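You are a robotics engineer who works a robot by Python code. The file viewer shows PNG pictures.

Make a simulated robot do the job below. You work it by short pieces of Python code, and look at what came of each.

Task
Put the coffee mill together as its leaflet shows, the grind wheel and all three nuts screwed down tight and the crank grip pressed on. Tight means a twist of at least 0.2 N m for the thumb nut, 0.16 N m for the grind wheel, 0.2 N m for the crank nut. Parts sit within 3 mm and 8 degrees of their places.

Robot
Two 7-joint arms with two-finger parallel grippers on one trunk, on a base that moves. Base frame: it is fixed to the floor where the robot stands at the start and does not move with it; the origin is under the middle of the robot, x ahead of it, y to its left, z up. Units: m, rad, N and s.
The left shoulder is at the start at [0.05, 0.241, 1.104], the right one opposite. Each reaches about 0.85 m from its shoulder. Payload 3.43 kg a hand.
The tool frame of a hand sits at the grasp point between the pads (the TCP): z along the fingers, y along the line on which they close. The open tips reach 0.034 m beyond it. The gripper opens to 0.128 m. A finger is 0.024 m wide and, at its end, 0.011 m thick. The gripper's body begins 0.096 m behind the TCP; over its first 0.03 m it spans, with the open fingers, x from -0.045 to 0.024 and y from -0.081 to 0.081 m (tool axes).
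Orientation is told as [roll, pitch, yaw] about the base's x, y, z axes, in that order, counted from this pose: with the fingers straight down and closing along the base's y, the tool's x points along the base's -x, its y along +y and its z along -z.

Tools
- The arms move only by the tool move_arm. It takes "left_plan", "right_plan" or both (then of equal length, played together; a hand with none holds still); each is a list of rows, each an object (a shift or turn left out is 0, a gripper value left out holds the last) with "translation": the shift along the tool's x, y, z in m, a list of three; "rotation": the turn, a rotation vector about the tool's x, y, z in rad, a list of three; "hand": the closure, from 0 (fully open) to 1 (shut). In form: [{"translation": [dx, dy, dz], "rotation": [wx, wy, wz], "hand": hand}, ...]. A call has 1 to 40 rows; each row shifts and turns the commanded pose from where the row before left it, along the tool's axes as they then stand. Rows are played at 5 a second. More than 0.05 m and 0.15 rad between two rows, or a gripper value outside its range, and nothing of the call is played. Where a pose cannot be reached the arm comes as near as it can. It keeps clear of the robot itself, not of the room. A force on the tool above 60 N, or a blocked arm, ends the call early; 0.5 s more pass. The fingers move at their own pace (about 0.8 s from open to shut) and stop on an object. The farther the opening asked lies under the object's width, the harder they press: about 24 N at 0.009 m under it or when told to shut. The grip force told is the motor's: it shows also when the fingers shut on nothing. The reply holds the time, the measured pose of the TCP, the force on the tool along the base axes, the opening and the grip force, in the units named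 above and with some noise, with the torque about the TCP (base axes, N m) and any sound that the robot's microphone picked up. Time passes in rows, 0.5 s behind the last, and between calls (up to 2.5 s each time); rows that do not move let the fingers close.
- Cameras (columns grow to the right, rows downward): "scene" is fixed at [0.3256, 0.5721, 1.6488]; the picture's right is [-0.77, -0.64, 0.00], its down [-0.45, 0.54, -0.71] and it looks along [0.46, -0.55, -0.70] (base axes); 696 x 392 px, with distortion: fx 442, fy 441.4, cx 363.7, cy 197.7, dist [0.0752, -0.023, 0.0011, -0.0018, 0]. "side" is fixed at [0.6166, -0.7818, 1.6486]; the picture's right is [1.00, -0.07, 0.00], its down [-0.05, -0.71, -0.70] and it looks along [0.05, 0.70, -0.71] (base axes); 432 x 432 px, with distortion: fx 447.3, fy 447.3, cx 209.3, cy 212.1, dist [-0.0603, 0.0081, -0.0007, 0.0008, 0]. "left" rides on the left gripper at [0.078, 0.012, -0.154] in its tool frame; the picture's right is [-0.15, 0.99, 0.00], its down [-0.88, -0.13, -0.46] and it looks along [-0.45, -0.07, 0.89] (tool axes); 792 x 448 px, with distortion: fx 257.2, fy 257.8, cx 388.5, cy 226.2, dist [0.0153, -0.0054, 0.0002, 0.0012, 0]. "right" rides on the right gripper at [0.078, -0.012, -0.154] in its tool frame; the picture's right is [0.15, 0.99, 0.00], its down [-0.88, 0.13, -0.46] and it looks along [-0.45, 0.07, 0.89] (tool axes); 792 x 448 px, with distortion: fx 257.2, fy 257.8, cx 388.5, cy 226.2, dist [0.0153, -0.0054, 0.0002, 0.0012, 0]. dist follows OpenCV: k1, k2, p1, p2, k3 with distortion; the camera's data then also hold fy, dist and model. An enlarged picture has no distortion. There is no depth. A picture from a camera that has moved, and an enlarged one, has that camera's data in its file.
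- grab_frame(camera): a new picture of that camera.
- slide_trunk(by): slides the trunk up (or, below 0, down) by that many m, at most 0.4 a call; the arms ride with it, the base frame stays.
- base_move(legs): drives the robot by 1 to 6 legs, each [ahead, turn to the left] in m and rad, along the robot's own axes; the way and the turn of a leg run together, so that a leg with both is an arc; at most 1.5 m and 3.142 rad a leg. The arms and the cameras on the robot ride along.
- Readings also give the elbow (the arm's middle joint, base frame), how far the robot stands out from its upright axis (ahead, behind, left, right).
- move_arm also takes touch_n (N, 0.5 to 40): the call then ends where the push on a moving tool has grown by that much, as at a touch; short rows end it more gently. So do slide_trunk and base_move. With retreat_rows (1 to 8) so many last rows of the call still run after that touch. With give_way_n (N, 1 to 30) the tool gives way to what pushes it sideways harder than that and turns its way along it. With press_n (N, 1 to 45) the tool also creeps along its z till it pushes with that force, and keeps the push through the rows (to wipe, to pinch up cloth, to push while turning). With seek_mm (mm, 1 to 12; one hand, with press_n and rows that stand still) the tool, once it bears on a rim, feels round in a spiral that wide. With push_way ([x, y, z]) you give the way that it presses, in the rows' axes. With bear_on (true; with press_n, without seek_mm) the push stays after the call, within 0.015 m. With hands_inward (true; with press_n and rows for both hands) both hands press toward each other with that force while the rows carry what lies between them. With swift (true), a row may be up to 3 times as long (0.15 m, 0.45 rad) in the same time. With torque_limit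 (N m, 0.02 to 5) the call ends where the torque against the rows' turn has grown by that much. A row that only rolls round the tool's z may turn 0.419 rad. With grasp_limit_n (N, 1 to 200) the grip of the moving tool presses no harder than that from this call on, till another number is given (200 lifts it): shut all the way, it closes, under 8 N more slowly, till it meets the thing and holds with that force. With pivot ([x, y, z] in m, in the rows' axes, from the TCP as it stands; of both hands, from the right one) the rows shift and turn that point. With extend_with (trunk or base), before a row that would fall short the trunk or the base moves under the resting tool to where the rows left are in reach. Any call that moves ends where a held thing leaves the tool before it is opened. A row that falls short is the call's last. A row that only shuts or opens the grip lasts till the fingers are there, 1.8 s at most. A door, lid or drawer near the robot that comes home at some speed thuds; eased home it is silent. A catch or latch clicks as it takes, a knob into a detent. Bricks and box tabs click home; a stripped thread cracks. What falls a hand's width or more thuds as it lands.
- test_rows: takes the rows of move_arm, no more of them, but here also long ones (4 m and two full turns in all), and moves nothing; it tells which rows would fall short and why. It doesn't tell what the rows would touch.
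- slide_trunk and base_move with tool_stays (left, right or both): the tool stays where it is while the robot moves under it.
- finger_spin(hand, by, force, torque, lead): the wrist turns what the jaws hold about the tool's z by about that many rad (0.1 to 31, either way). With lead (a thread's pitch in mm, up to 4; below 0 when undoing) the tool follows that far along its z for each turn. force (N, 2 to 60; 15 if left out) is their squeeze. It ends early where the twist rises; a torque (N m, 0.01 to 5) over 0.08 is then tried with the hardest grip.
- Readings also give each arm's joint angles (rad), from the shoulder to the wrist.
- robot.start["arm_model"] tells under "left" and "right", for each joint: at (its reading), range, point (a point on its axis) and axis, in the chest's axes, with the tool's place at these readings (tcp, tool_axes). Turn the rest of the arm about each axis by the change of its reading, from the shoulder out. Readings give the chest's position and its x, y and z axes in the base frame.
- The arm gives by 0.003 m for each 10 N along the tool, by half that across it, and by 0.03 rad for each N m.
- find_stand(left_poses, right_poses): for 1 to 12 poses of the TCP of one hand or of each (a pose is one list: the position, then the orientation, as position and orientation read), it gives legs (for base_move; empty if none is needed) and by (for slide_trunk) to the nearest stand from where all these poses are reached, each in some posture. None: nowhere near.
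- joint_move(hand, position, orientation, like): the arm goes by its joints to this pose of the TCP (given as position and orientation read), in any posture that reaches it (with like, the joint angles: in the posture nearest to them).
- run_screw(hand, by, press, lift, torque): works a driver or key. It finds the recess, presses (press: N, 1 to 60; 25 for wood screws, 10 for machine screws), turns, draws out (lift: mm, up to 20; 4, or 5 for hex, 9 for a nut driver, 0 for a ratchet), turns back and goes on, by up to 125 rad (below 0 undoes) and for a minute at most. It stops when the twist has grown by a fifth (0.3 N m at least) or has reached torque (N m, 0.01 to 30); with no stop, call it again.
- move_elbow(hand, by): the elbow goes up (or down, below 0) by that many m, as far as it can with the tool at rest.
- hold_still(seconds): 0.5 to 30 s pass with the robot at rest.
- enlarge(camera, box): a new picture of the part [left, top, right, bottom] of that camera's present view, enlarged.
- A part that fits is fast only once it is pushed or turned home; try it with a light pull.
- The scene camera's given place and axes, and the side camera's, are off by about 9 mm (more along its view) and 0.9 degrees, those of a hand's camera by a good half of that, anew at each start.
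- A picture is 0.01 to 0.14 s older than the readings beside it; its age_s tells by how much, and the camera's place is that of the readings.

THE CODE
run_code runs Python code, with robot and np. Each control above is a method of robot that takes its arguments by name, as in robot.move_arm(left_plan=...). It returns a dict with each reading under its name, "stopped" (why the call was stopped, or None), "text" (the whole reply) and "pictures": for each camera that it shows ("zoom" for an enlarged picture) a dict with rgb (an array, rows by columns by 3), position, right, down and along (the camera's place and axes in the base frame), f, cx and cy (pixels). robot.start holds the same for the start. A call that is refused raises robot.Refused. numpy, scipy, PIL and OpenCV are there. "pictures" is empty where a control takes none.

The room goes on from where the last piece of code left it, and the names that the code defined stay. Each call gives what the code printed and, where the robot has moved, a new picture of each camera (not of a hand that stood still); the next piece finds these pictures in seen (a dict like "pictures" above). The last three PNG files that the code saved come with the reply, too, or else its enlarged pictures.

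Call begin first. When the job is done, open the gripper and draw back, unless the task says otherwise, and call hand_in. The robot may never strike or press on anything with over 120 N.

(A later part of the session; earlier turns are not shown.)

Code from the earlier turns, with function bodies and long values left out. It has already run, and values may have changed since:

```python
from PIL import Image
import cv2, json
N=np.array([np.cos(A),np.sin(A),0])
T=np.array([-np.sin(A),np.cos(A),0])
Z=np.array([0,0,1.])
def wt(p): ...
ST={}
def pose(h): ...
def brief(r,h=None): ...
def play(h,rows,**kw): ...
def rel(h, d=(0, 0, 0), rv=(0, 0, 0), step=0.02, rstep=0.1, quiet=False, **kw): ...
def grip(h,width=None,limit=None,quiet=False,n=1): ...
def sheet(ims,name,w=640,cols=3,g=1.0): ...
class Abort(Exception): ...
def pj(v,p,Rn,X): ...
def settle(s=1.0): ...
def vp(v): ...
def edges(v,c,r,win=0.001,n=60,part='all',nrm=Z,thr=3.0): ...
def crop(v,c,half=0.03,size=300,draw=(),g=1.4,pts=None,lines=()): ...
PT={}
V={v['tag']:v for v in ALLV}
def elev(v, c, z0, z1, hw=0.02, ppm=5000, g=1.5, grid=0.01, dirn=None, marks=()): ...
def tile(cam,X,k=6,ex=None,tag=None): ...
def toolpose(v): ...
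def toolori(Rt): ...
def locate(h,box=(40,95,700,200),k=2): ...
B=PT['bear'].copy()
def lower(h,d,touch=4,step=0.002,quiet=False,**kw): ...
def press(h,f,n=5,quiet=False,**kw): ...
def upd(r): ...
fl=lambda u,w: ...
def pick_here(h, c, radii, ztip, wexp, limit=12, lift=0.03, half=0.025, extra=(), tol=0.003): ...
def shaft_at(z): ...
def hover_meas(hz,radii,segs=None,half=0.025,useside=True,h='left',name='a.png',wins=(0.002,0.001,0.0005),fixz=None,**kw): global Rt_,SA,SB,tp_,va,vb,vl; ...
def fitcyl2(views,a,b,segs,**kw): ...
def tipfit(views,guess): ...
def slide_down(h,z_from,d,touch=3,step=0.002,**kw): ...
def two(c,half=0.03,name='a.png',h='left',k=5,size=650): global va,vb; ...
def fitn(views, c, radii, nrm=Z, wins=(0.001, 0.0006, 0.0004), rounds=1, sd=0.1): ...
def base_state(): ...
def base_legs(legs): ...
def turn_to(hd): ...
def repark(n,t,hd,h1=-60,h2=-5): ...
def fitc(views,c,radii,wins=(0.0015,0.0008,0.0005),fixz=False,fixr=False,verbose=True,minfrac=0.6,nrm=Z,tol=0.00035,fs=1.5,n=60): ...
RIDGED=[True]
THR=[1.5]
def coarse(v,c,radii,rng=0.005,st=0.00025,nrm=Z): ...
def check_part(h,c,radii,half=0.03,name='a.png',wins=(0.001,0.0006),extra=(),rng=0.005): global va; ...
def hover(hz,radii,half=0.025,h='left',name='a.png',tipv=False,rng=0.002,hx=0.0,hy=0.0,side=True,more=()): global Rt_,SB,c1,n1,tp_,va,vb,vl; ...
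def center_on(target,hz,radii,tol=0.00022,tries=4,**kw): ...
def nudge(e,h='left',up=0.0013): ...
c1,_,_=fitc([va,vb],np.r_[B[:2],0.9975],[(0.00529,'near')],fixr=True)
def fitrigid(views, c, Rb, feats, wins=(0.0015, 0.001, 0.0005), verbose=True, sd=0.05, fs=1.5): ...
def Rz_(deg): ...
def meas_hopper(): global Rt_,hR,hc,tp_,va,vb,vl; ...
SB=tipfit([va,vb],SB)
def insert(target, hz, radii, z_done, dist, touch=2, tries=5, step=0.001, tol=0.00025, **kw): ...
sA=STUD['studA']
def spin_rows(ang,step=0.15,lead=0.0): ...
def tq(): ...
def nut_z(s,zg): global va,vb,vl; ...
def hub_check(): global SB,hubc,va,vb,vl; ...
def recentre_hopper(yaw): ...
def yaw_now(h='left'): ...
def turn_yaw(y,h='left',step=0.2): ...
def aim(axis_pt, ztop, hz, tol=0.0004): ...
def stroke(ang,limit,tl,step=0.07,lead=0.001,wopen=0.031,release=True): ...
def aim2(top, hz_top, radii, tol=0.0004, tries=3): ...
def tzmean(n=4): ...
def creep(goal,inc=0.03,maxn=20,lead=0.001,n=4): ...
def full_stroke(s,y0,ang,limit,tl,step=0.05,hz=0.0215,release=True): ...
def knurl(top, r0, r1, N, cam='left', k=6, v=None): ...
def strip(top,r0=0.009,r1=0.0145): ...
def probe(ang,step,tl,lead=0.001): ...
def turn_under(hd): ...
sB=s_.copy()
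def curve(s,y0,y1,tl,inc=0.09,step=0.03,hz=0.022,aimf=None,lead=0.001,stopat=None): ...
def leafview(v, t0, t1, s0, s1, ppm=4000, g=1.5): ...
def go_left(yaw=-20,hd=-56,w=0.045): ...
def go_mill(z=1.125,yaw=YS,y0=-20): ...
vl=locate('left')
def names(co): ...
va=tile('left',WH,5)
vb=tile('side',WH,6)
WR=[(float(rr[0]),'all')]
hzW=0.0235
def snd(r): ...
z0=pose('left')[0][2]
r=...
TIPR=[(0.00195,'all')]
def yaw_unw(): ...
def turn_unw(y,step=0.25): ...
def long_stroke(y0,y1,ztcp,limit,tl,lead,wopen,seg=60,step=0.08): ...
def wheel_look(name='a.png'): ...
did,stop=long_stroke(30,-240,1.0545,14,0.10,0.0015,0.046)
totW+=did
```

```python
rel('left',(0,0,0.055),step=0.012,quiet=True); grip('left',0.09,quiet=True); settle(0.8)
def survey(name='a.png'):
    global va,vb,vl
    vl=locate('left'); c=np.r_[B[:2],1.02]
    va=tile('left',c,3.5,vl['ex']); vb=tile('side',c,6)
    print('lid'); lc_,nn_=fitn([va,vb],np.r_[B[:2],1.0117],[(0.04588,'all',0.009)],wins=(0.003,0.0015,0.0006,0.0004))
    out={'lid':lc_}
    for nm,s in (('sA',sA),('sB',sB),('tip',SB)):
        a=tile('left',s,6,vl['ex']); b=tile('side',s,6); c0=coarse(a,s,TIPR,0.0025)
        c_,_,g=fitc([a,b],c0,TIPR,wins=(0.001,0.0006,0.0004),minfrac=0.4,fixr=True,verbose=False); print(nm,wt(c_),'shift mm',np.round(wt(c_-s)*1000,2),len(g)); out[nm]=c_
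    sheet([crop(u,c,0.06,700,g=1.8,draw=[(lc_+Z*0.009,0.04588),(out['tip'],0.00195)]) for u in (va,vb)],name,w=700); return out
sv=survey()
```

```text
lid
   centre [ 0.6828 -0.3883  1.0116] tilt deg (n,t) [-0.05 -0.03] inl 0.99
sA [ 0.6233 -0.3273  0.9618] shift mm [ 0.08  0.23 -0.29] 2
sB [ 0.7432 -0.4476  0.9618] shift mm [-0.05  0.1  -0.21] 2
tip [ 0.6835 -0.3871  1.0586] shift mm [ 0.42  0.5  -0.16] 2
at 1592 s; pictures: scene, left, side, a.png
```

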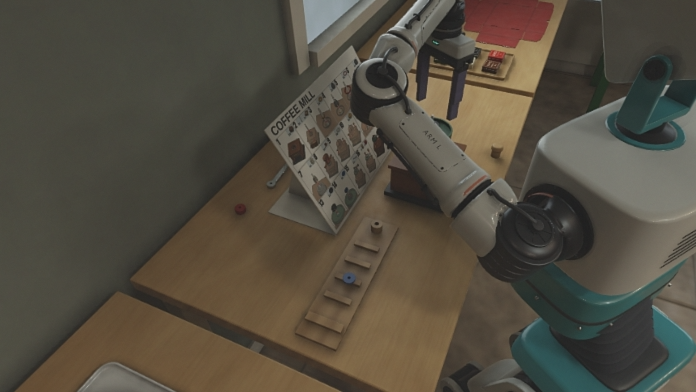

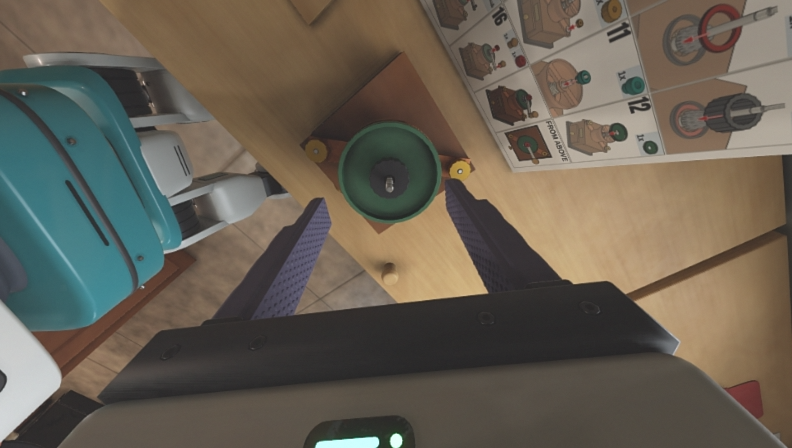

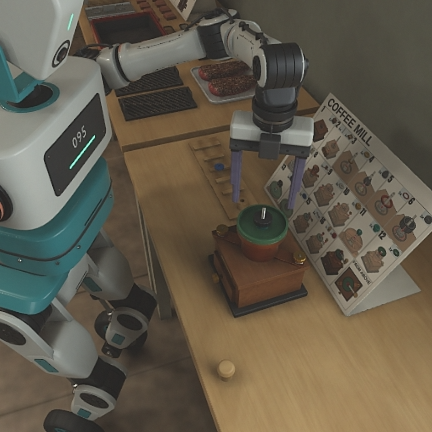

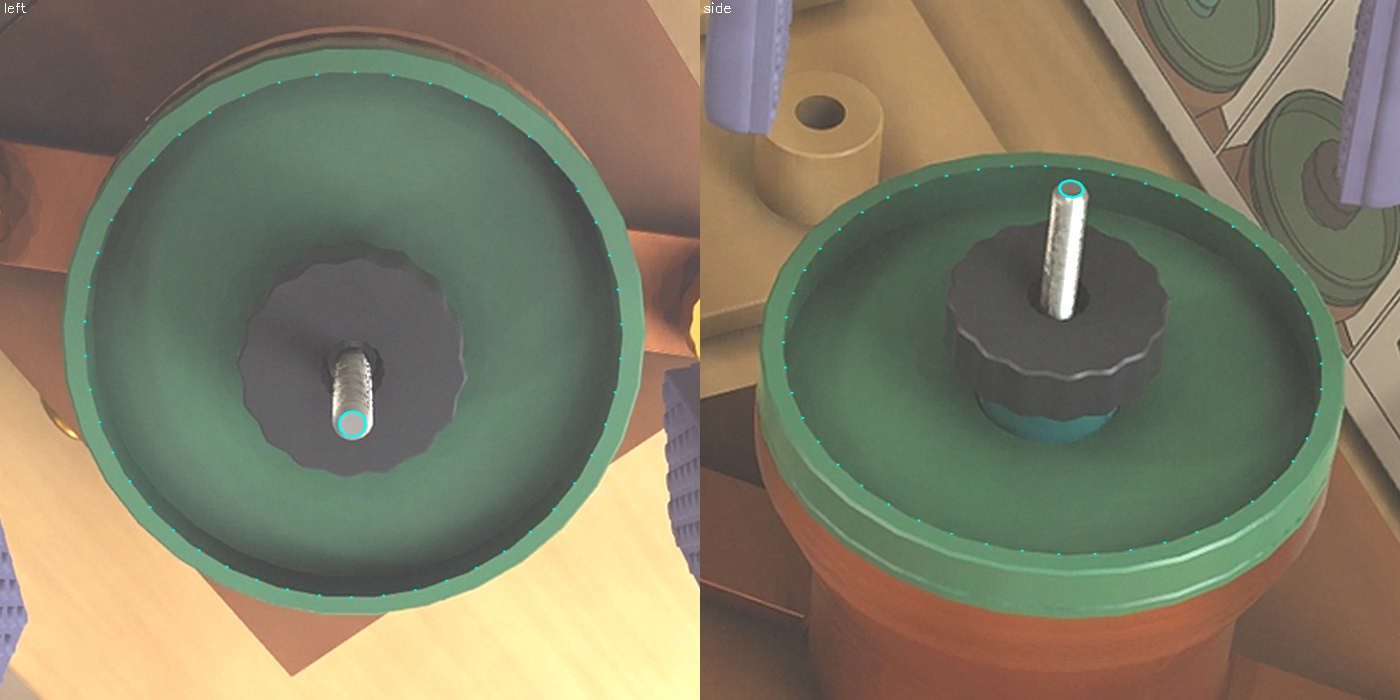

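```python
def wheel_z(ex=None,a=None,b=None):
    # fit the lobed outline of the top face in both views
    c=np.r_[B[:2],1.031]
    RIDGED[0]=True; th=THR[0]; THR[0]=1.5
    c_,rr,g=fitc([a,b],c,[(0.0182,'far')],wins=(0.003,0.002,0.001),fixr=True,verbose=False,minfrac=0.3)
    RIDGED[0]=False; THR[0]=th; return c_,len(g)
def wlook(name='a.png'):
    global va,vb,vl
    vl=locate('left'); c=np.r_[B[:2],1.035]; va=tile('left',c,5,vl['ex']); vb=tile('side',c,6)
    cw,g=wheel_z(a=va,b=vb); print('wheel top',wt(cw),g)
    Image.fromarray(np.hstack([crop(va,c,0.035,700,g=2.2,draw=[(cw,0.0182)]),elev(vb,c,0.995,1.065,0.03,10000,g=1.8,grid=0.005)[:700]])).save(name); return cw
cw=wlook()
```

```text
wheel top [ 0.6833 -0.3871  1.0327] 2
at 1592 s; pictures: a.png
```

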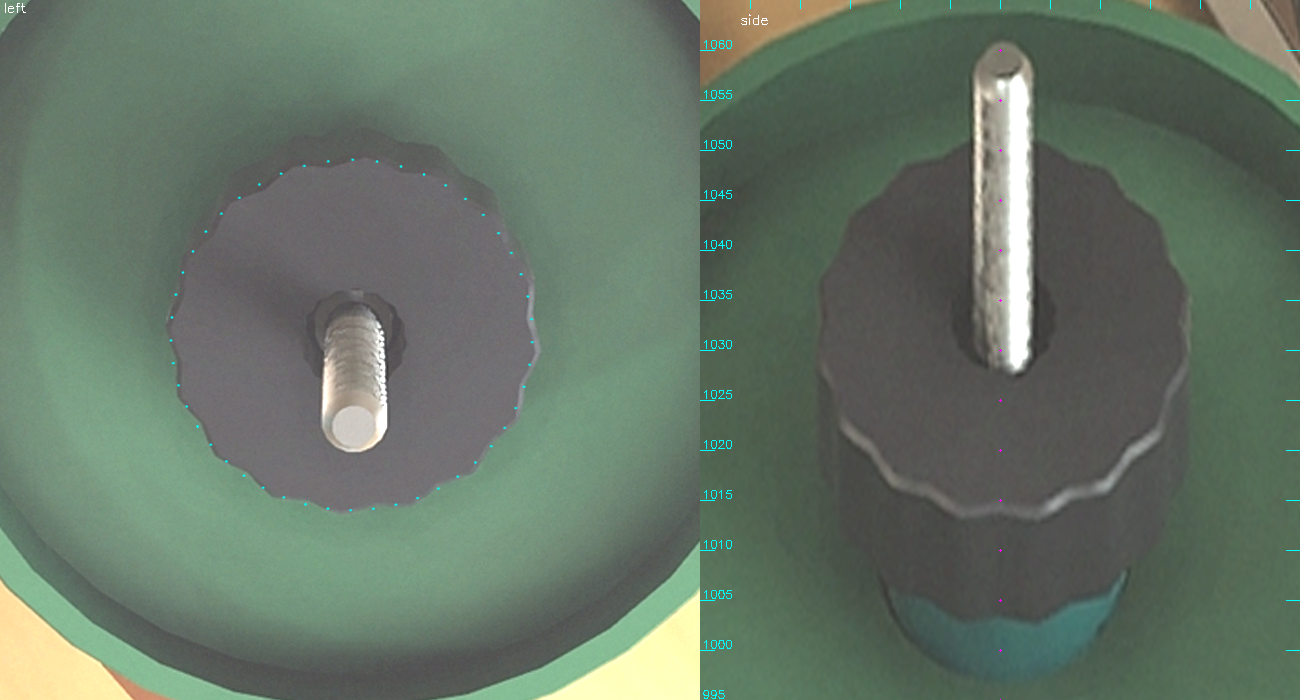

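```python
def wstroke(cw,y0,y1,limit,tl,seg=60,pressn=None,lead=0.0015,step=0.08,wopen=0.047,hz=0.0225):
    turn_unw(y0); settle(0.6); e,n_=aim(cw,cw[2],hz)
    if n_<15: raise Abort('leaflet')
    grip('left',None,limit=limit,n=2,quiet=True); ya=yaw_unw(); out=[]; stop=False
    while yaw_unw()-y1>5:
        a=min(seg,yaw_unw()-y1); kw={'press_n':pressn} if pressn else {}
        r=upd(robot.move_arm(left_plan=spin_rows(np.radians(a),step,0.0 if pressn else lead),torque_limit=tl,**kw)); F=r['left_contact_force']
        out.append((r['left_torque'][2],F))
        if r['stopped'] or snd(r): print(snd(r)); stop=True; break
        if np.hypot(F[0],F[1])>4.5: print('side force'); break
    did=ya-yaw_unw(); print('aim',np.round(e*1000,2),'turned %.0f'%did,out,'w',ST['left_width']); grip('left',wopen,n=1,quiet=True); return did,stop
e=wt(cw-toolpose(vl)[0]); rel('left',(e[0],e[1],0),quiet=True)
grip('left',0.052,quiet=True)
lower('left',pose('left')[0][2]-(cw[2]+0.0235),touch=3,step=0.005,quiet=True); settle(0.6)
did,stop=wstroke(cw,-62,-242,14,0.10,pressn=3); totW+=did
turn_unw(-119); settle(0.8); cw=wlook()
```

```text
went down 54.1 of 54.1 mm
aim [-0.11  0.31 -0.6 ] turned 180 [(0.01, [-0.1, 0.2, 3.9]), (-0.02, [0.0, 0.2, 3.0]), (0.04, [-1.2, 0.2, 3.5])] w 0.0362
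wheel top [ 0.6832 -0.3873  1.0329] 2
at 1618 s; pictures: scene, left, side, a.png
```

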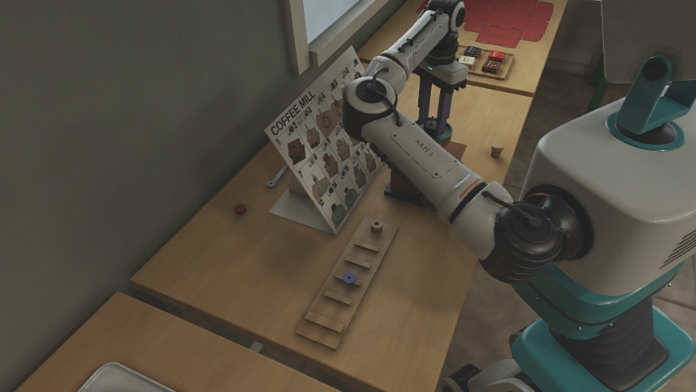

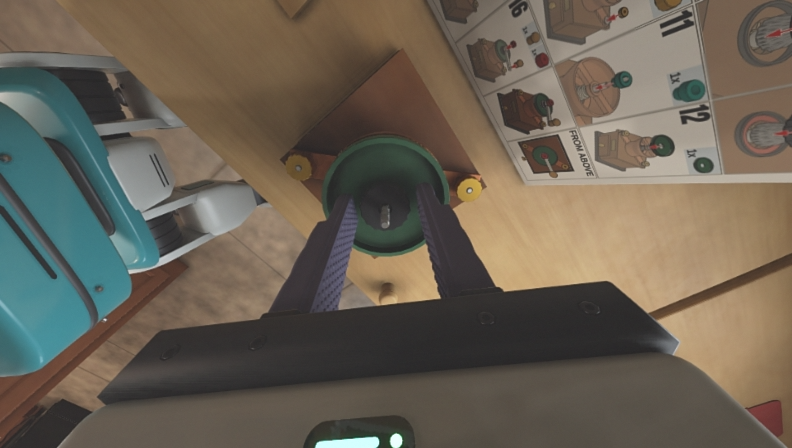

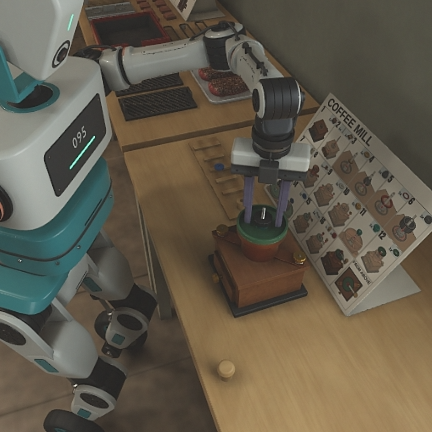

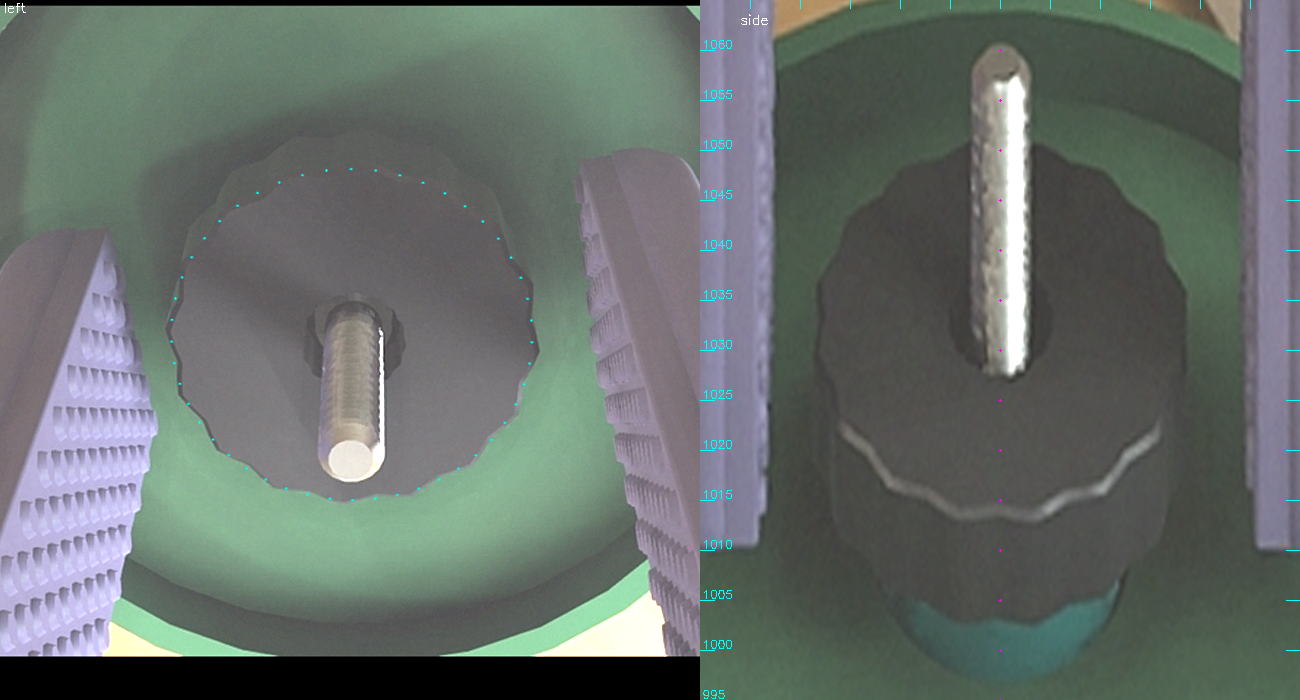

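```python
Image.fromarray(leafview(V['S1'],-0.12,-0.42,0.17,0.31,5000)).save('a.png')
c=PT['shafttip']; print(wt(c))
ims=[]
for k,v_ in V.items():
    if k in('L',): continue
    try:
        p_,Rn=vp(v_); q=pj(v_,p_,Rn,c-Z*0.07)[0]; H_,W_=v_['rgb'].shape[:2]
        if 0<q[0]<W_ and 0<q[1]<H_ and (c-p_)@Rn[:,2]>0: ims.append(k)
    except Exception as e: print(k,e)
print(ims)
Image.fromarray(np.hstack([elev(V[k],c,0.83,1.01,0.03,5000,g=1.8) for k in ims[:5]])).save('b.png')
```

```text
[ 0.7322 -0.1776  0.9971]
['S1', 'S2', 'S3', 'r0', 'l0', 'r1', 'r2', 'r3', 'r5', 'l1', 'l2', 'l3', 'l4', 'l5', 'l7', 'l8', 'l9', 'l10', 'l11', 'm0', 'm2', 'm3', 'm4', 'm5', 'm6', 'm7', 'm8', 'm9']
at 1618 s; pictures: a.png, b.png
```

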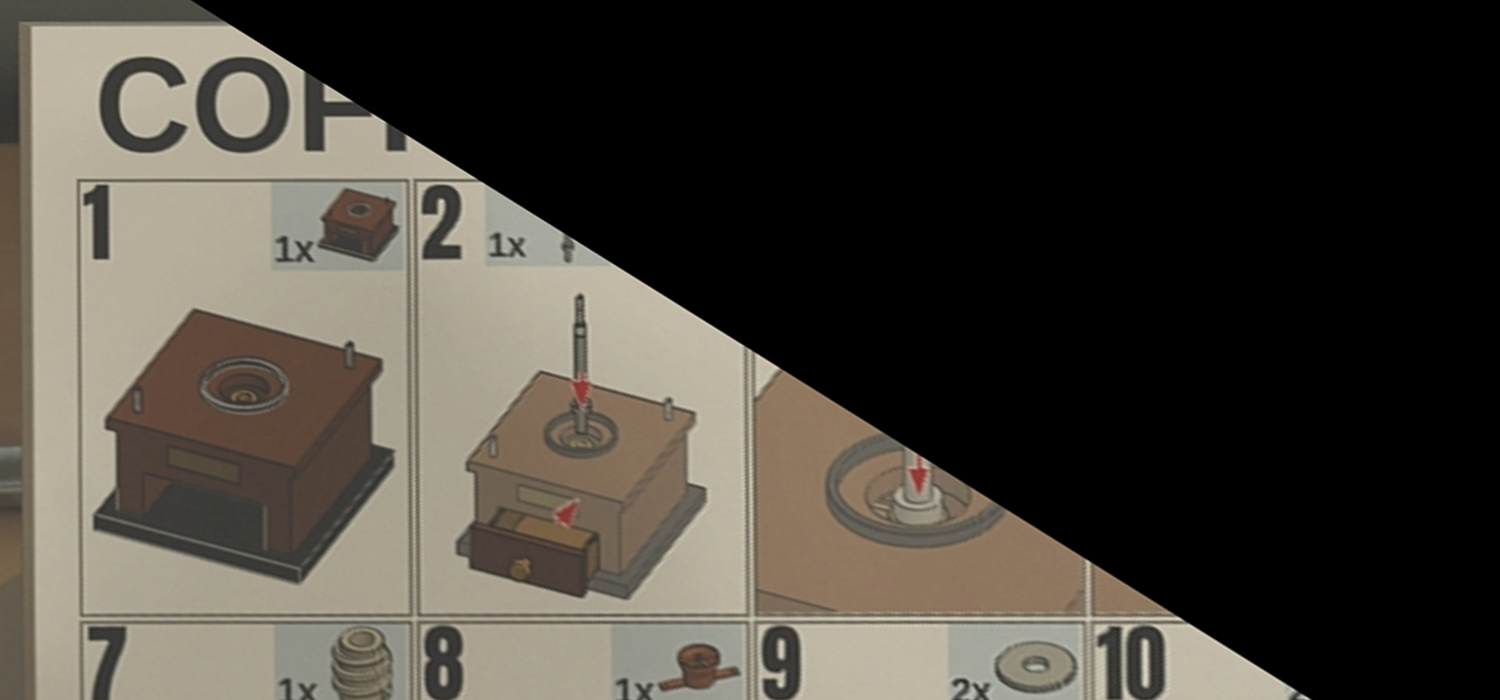

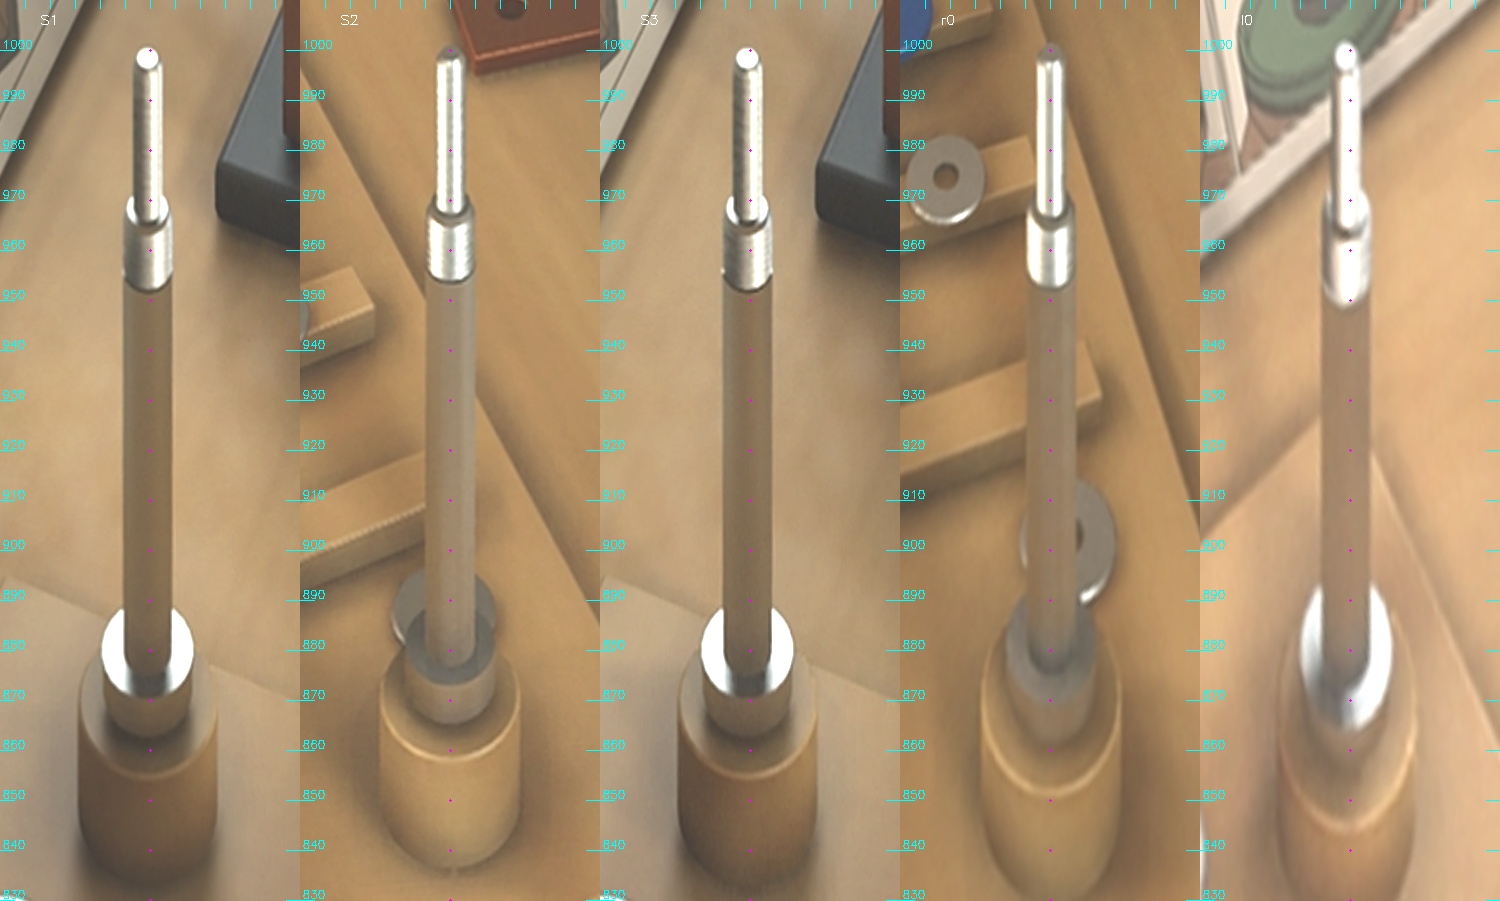

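```python
turn_unw(-190); settle(0.6); e,n_=aim(cw,cw[2],0.0225); print(e,n_)
grip('left',None,limit=14,n=2,quiet=True)
ims=[];ims2=[];TS=[]
for k in range(5):
    settle(0.6); tp_,Rt_=pose('left'); c=tp_+Rt_@[0,0,0.006]
    a=tile('left',c,6); b=tile('side',SB,6); TS.append((a,b))
    ims.append(crop(a,c,0.010,380,g=1.3)); ims2.append(crop(b,SB-Z*0.008,0.012,380,g=1.0))
    if k<4: upd(robot.move_arm(left_plan=spin_rows(np.radians(7.5),0.04,0.0015),torque_limit=0.1)); totW+=7.5
Image.fromarray(np.vstack([np.hstack(ims),np.hstack(ims2)])).save('a.png')
```

```text
leaflet not seen 1
leaflet not seen 1
leaflet not seen 1
[-0.0023 -0.     -0.001 ] 0
at 1634 s; pictures: scene, left, side, a.png
```

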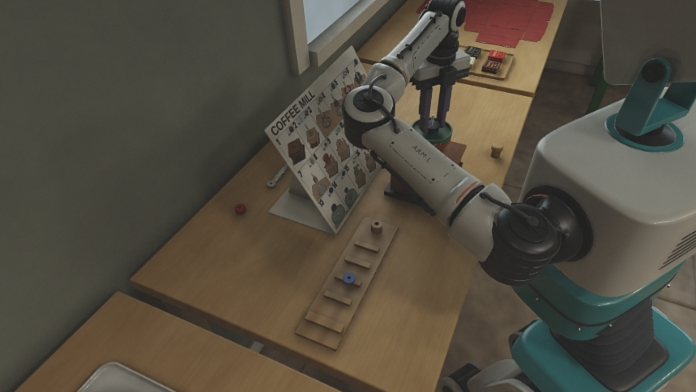

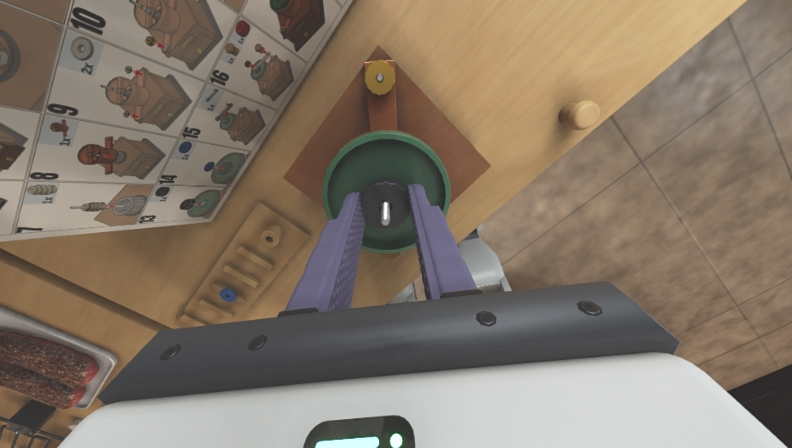

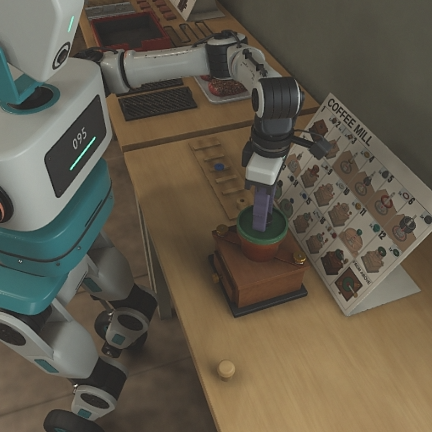

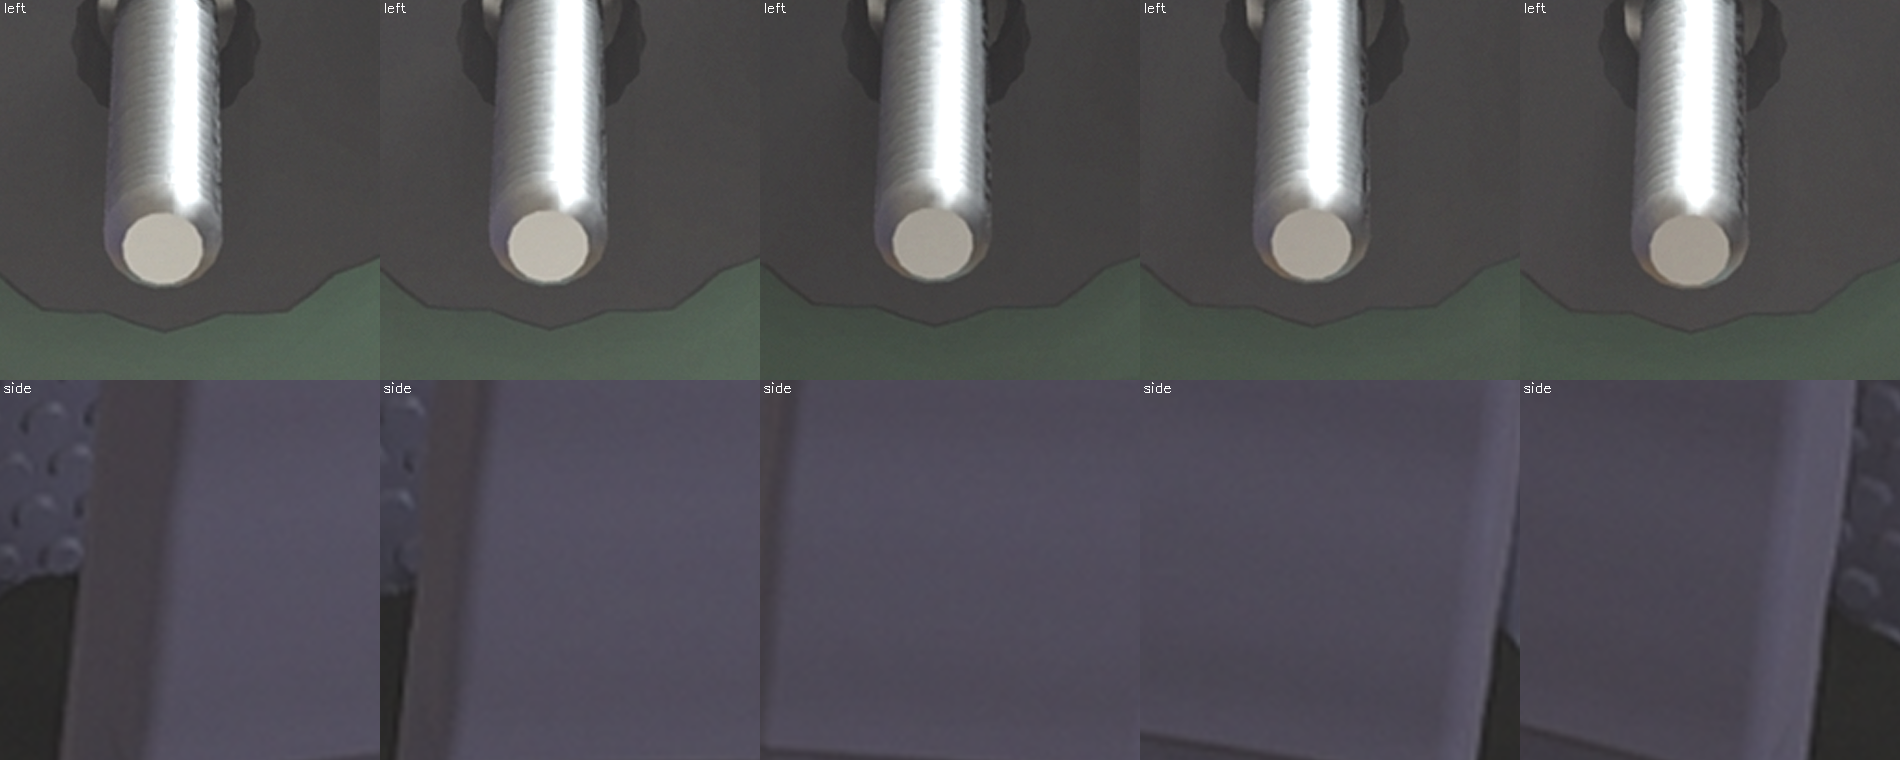

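```python
def facet(a,guess,r=0.00195,ks=range(8,33)):
    c0=coarse(a,guess,[(r,'all')],0.002); cc,_,g=fitc([a],c0,[(r,'all')],wins=(0.0006,0.0004),fixz=True,minfrac=0.4,verbose=False)
    e=edges(a,cc,r,0.0003,n=240,thr=2.0); p_,Rn=vp(a)
    d=np.c_[(e[:,0]-a['cx'])/a['f'],(e[:,1]-a['cy'])/a['f'],np.ones(len(e))]@Rn.T; X=p_+d*((cc[2]-p_[2])/d[:,2])[:,None]-cc
    u=np.c_[X@N,X@T]; th=np.arctan2(u[:,1],u[:,0]); rad=np.hypot(*u.T)*1000
    M=np.column_stack([np.ones_like(th)]+[f(k*th) for k in (1,2,3) for f in (np.cos,np.sin)]); res=rad-M@np.linalg.lstsq(M,rad,rcond=None)[0]; res=np.clip(res,-0.05,0.05)
    return {k:2*np.mean(res*np.exp(1j*k*th)) for k in ks},cc
for a,b in TS:
    H_,cc=facet(a,SB); best=sorted(H_,key=lambda k:-abs(H_[k]))[:3]
    print(round(toolori(toolpose(a)[1])[2],1),[(k,round(abs(H_[k]),4),round(np.degrees(np.angle(H_[k]))/k,1)) for k in best])
```

```text
-189.7 [(8, np.float64(0.0091), np.float64(2.3)), (16, np.float64(0.0089), np.float64(-2.4)), (10, np.float64(0.0055), np.float64(-7.0))]
162.4 [(8, np.float64(0.0105), np.float64(-4.3)), (16, np.float64(0.0072), np.float64(-10.9)), (9, np.float64(0.0069), np.float64(-6.5))]
155.1 [(16, np.float64(0.0136), np.float64(3.8)), (11, np.float64(0.0072), np.float64(-14.1)), (9, np.float64(0.0065), np.float64(-8.0))]
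147.6 [(16, np.float64(0.0108), np.float64(-2.9)), (20, np.float64(0.0054), np.float64(-6.9)), (22, np.float64(0.005), np.float64(6.9))]
140.1 [(16, np.float64(0.0119), np.float64(-10.9)), (8, np.float64(0.0085), np.float64(14.2)), (10, np.float64(0.0061), np.float64(-5.3))]
at 1634 s; pictures: none, as the robot has not moved
```

```python
def phase(n=2):
    hs=[]
    for i in range(n):
        a=tile('left',SB,6); H_,cc=facet(a,SB,ks=[16]); hs.append(H_[16])
    h=np.mean(hs); return round(float(np.degrees(np.angle(h))/16),1),round(float(abs(h)),4)
grip('left',0.047,n=1,quiet=True); turn_unw(-119); settle(0.6); e,n_=aim(cw,cw[2],0.0222); print(e,n_)
grip('left',None,limit=40,n=2,quiet=True)
r=upd(robot.move_arm(left_plan=[{}]*5,press_n=12)); brief(r,'left'); print(phase())
for k in range(4):
    r=upd(robot.move_arm(left_plan=[{}]+spin_rows(np.radians(7.5),0.04),press_n=12,torque_limit=0.15)); t1=r['left_torque'][2]; settle(0.5)
    print(round(yaw_now(),1),t1,ST['left_mean force'],phase(),snd(r))
```

```text
[ 0.0001  0.0003 -0.0004] 42
left ntz [ 0.6815 -0.3879  1.0563] ori [   0.2   -0.2 -119.3] F [0.22, 0.01, 10.49] w 0.0357 g 24.1 q [ 1.82  0.25 -1.52  1.37  1.78 -1.73 -0.34]
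  >> left joints allow a turn about the tool's z of: [2.618, -3.84]
(10.7, 0.0018)
-126.6 -0.02 [-0.16, -0.18, 10.18] (-3.5, 0.0008) []
-134.1 0.04 [0.03, 0.06, 10.85] (-10.7, 0.0055) []
-141.5 0.04 [0.1, 0.52, 12.67] (6.2, 0.0046) []
-149.1 0.02 [-0.45, -0.17, 10.87] (4.3, 0.0014) []
at 1649 s; pictures: scene, left, side, 2618_zoom.png, 2621_zoom.png, 2622_zoom.png
```

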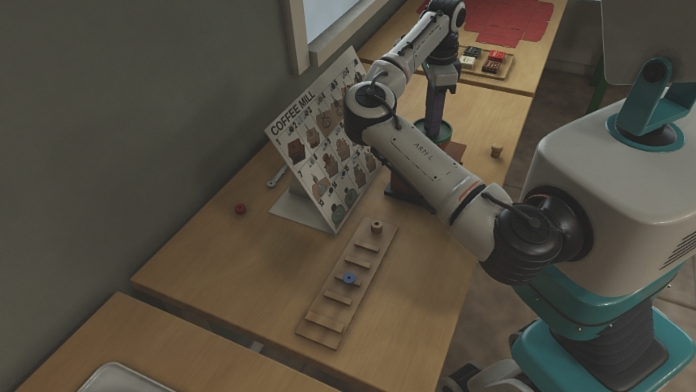

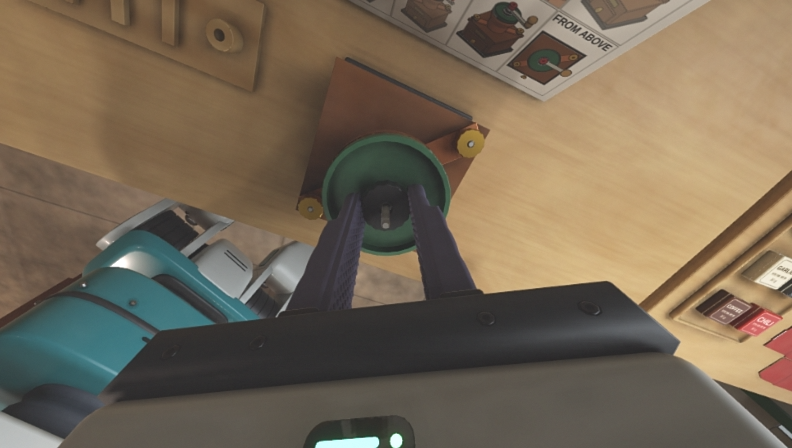

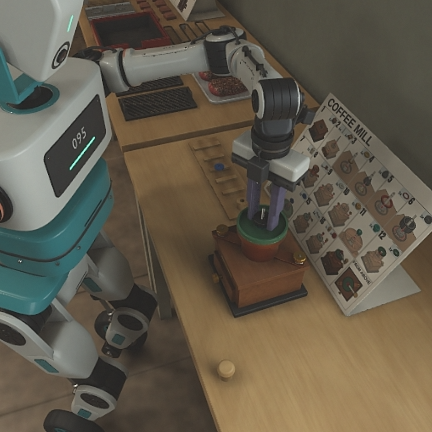

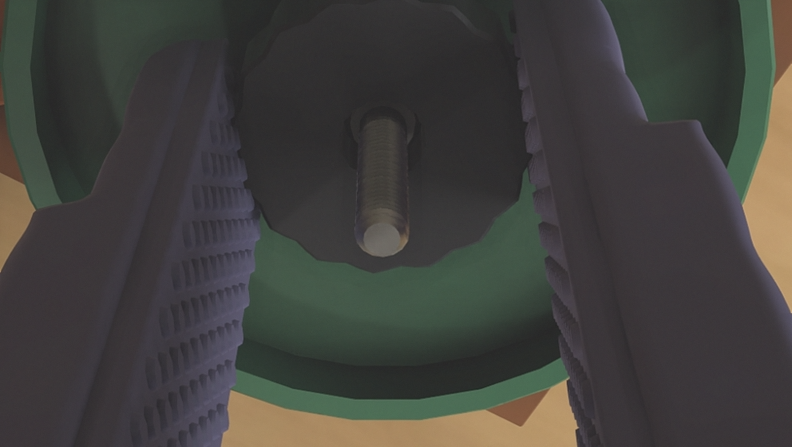

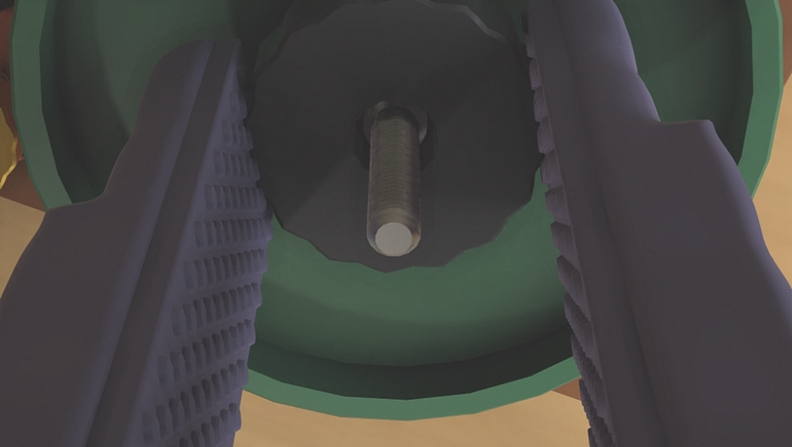

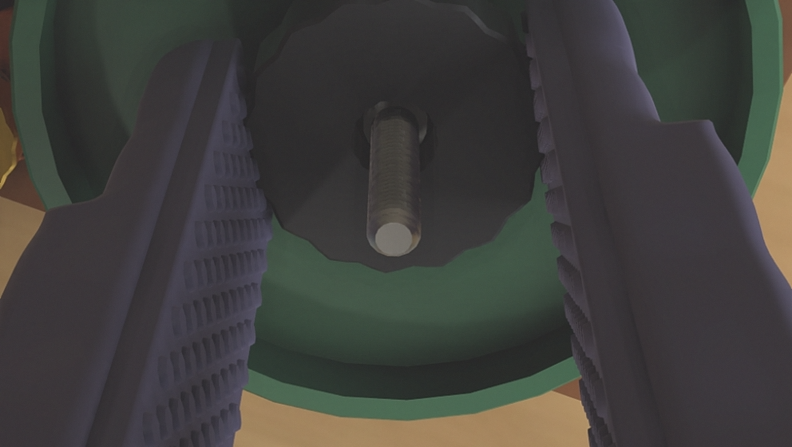

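```python
r=upd(robot.move_arm(left_plan=[{}]+spin_rows(np.radians(45),0.06),press_n=12,torque_limit=0.15)); settle(0.5); print(round(yaw_unw(),1),r['left_torque'][2],ST['left_mean force'],phase(),snd(r))
for k in range(5):
    r=upd(robot.move_arm(left_plan=[{}]+spin_rows(np.radians(7.5),0.04),press_n=12,torque_limit=0.15)); t1=r['left_torque'][2]; settle(0.5)
    print(round(yaw_unw(),1),t1,ST['left_mean force'],phase(),snd(r))
Image.fromarray(np.zeros((8,8,3),np.uint8)).save('a.png')
```

```text
-194.1 0.01 [-0.25, 0.75, 10.42] (7.4, 0.0108) []
-201.4 0.01 [-0.84, 0.51, 12.53] (5.8, 0.0099) []
-208.8 0.0 [-0.7, 0.86, 12.91] (5.5, 0.0132) []
-216.2 -0.01 [-0.2, 0.08, 11.11] (4.3, 0.0124) []
-223.7 0.03 [-0.17, 0.09, 10.86] (3.7, 0.0094) []
-231.3 0.0 [0.34, 0.92, 13.18] (4.3, 0.0104) []
at 1662 s; pictures: scene, left, side, a.png
```

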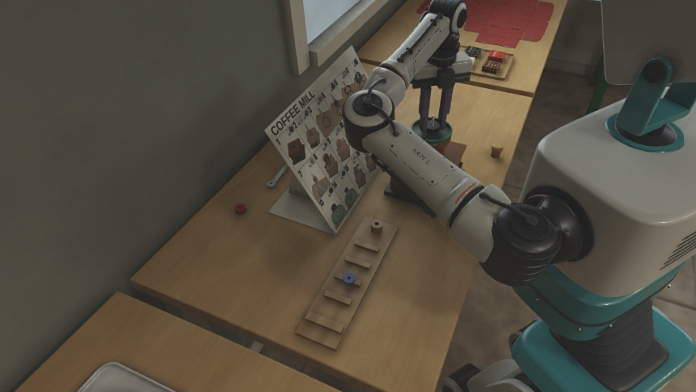

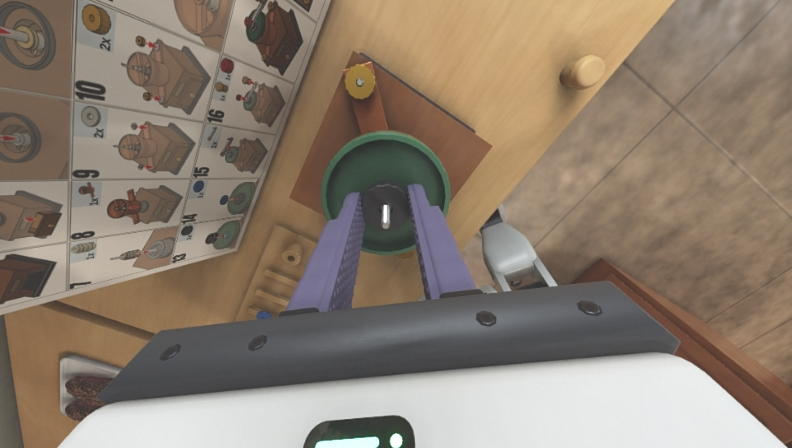

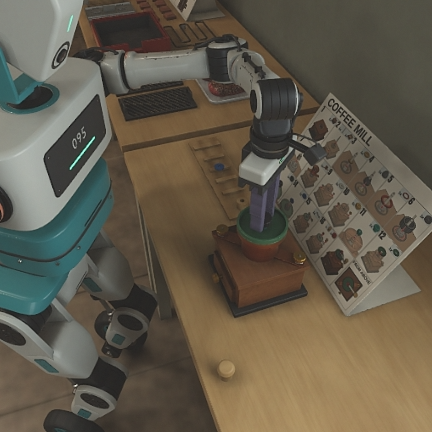

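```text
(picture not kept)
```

```python
grip('left',0.047,n=1,quiet=True); turn_unw(-119); settle(0.8); cw=wlook(); totW=112
for k in range(3):
    did,stop=wstroke(cw,-62,-242,40,0.10,pressn=13); totW+=did
    turn_unw(-119); settle(0.8); cw=wlook(); print(totW)
    if stop: break
```

```text
wheel top [ 0.6833 -0.3879  1.0323] 2
Traceback (most recent call last):
  File "code154", line 3, in <module>
    did,stop=wstroke(cw,-62,-242,40,0.10,pressn=13); totW+=did
             ~~~~~~~^^^^^^^^^^^^^^^^^^^^^^^^^^^^^^^
  File "code148", line 2, in wstroke
    turn_unw(y0); settle(0.6); e,n_=aim(cw,cw[2],hz)
                                    ~~~^^^^^^^^^^^^^
  File "code93", line 11, in aim
    if np.linalg.norm(e)>0.005: raise Abort('aim %s'%e)
                                ^^^^^^^^^^^^^^^^^^^^^^^
Abort: aim [0.0008 0.     0.0081]
at 1668 s; pictures: scene, left, side, a.png
```

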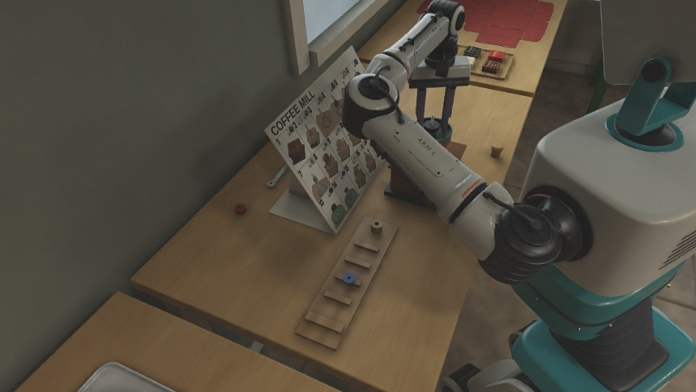

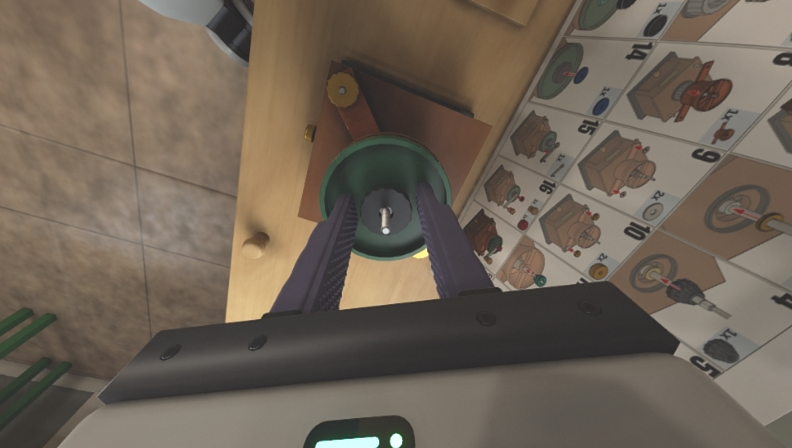

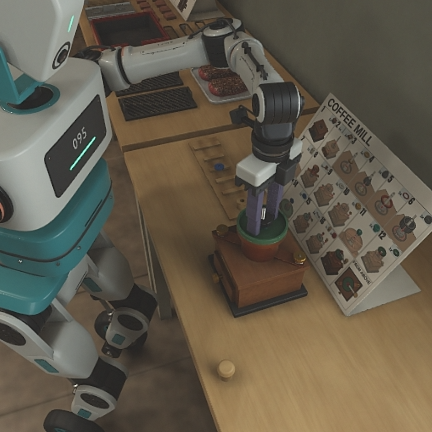

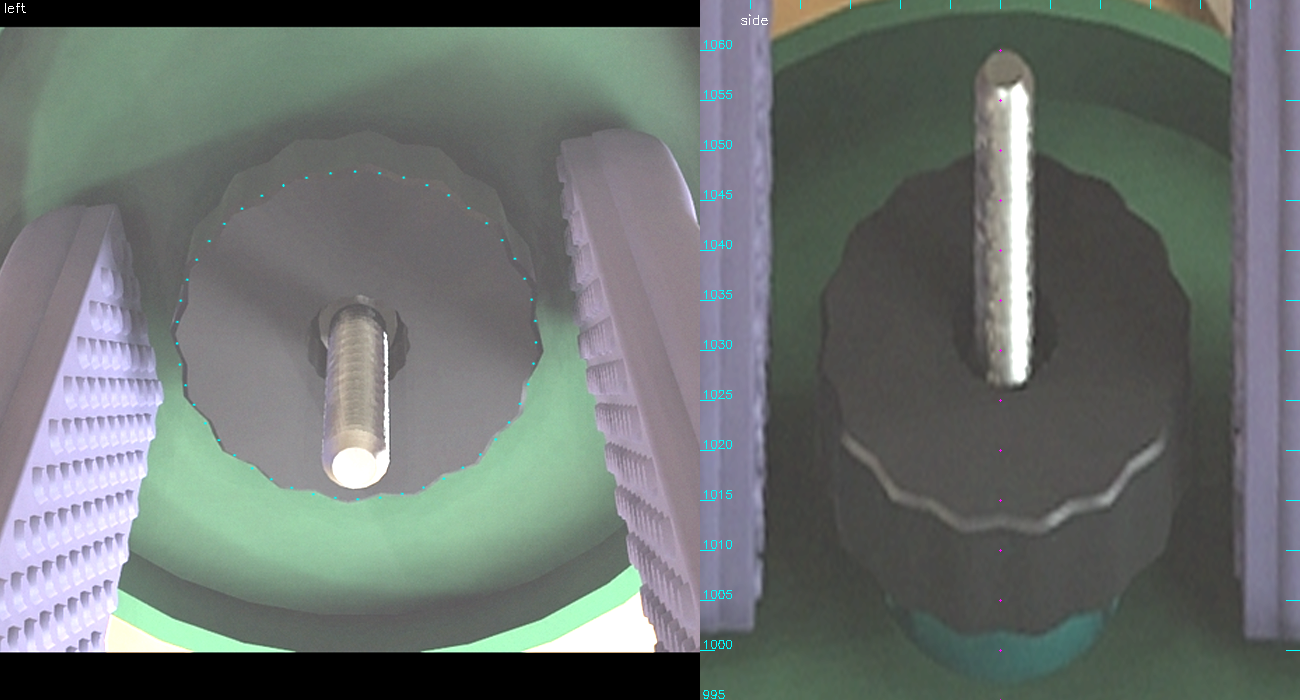

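```python
def wstroke(cw,y0,y1,limit,tl,seg=90,pressn=None,lead=0.0015,step=0.12,wopen=0.047,hz=0.0245):
    turn_unw(y0); settle(0.4)
    dz=cw[2]+hz+0.001-pose('left')[0][2]
    if abs(dz)>0.0015: rel('left',(0,0,dz),step=0.004,quiet=True); settle(0.5)
    e,n_=aim(cw,cw[2],hz)
    if n_<15: raise Abort('leaflet')
    grip('left',None,limit=limit,n=1,quiet=True); ya=yaw_unw(); out=[]; stop=False; z0=pose('left')[0][2]
    while yaw_unw()-y1>5:
        a=min(seg,yaw_unw()-y1); kw={'press_n':pressn} if pressn else {}
        r=upd(robot.move_arm(left_plan=([{}]*2 if pressn and not out else [])+spin_rows(np.radians(a),step,0.0 if pressn else lead),torque_limit=tl,**kw)); F=r['left_contact_force']
        out.append((r['left_torque'][2],F,round((pose('left')[0][2]-z0)*1000,1)))
        if r['stopped'] or snd(r): print(snd(r)); stop=True; break
        if np.hypot(F[0],F[1])>4.5: print('side force'); break
        if pose('left')[0][2]<1.0485: print('low'); break
    did=ya-yaw_unw(); print('aim',np.round(e*1000,2),'turned %.0f'%did,out,'w',ST['left_width']); grip('left',wopen,n=1,quiet=True); return did,stop
for k in range(3):
    did,stop=wstroke(cw,-62,-242,40,0.10,pressn=13); totW+=did
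    turn_unw(-119); settle(0.8); cw=wlook(); print(totW)
    if stop: break
```

```text
Traceback (most recent call last):
  File "code155", line 17, in <module>
    did,stop=wstroke(cw,-62,-242,40,0.10,pressn=13); totW+=did
             ~~~~~~~^^^^^^^^^^^^^^^^^^^^^^^^^^^^^^^
  File "code155", line 2, in wstroke
    turn_unw(y0); settle(0.4)
                  ~~~~~~^^^^^
  File "code22", line 2, in settle
    def settle(s=1.0): return upd(robot.hold_still(seconds=s))
                                  ~~~~~~~~~~~~~~~~^^^^^^^^^^^
Refused: 0.4 is not a number from 0.5 to 30
at 1668 s; pictures: none, as the robot has not moved
```

```python
def settle(s=1.0): return upd(robot.hold_still(seconds=max(0.5,s)))
for k in range(3):
    did,stop=wstroke(cw,-62,-242,40,0.10,pressn=13); totW+=did
    turn_unw(-119); settle(0.8); cw=wlook(); print(totW)
    if stop: break
```

```text
aim [-0.38  0.03 -0.39] turned 180 [(0.03, [0.7, -0.1, 13.2], np.float64(-0.8)), (0.05, [0.4, -0.1, 13.5], np.float64(-2.5))] w 0.0355
wheel top [ 0.6832 -0.3876  1.0316] 2
291.6328860928169
aim [-0.76  0.54 -0.02] turned 180 [(0.01, [-0.8, 0.0, 9.9], np.float64(-1.7)), (0.03, [-0.2, 0.2, 12.2], np.float64(-2.1))] w 0.0344
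wheel top [ 0.6832 -0.3878  1.0307] 2
471.1511806266076
aim [-0.34  0.4   0.31] turned 180 [(0.06, [-0.7, 0.1, 12.3], np.float64(-0.7)), (0.01, [-0.3, 0.3, 12.4], np.float64(-1.0))] w 0.0345
wheel top [ 0.683  -0.388   1.0302] 2
650.7840667194245
at 1728 s; pictures: scene, left, side, a.png
```

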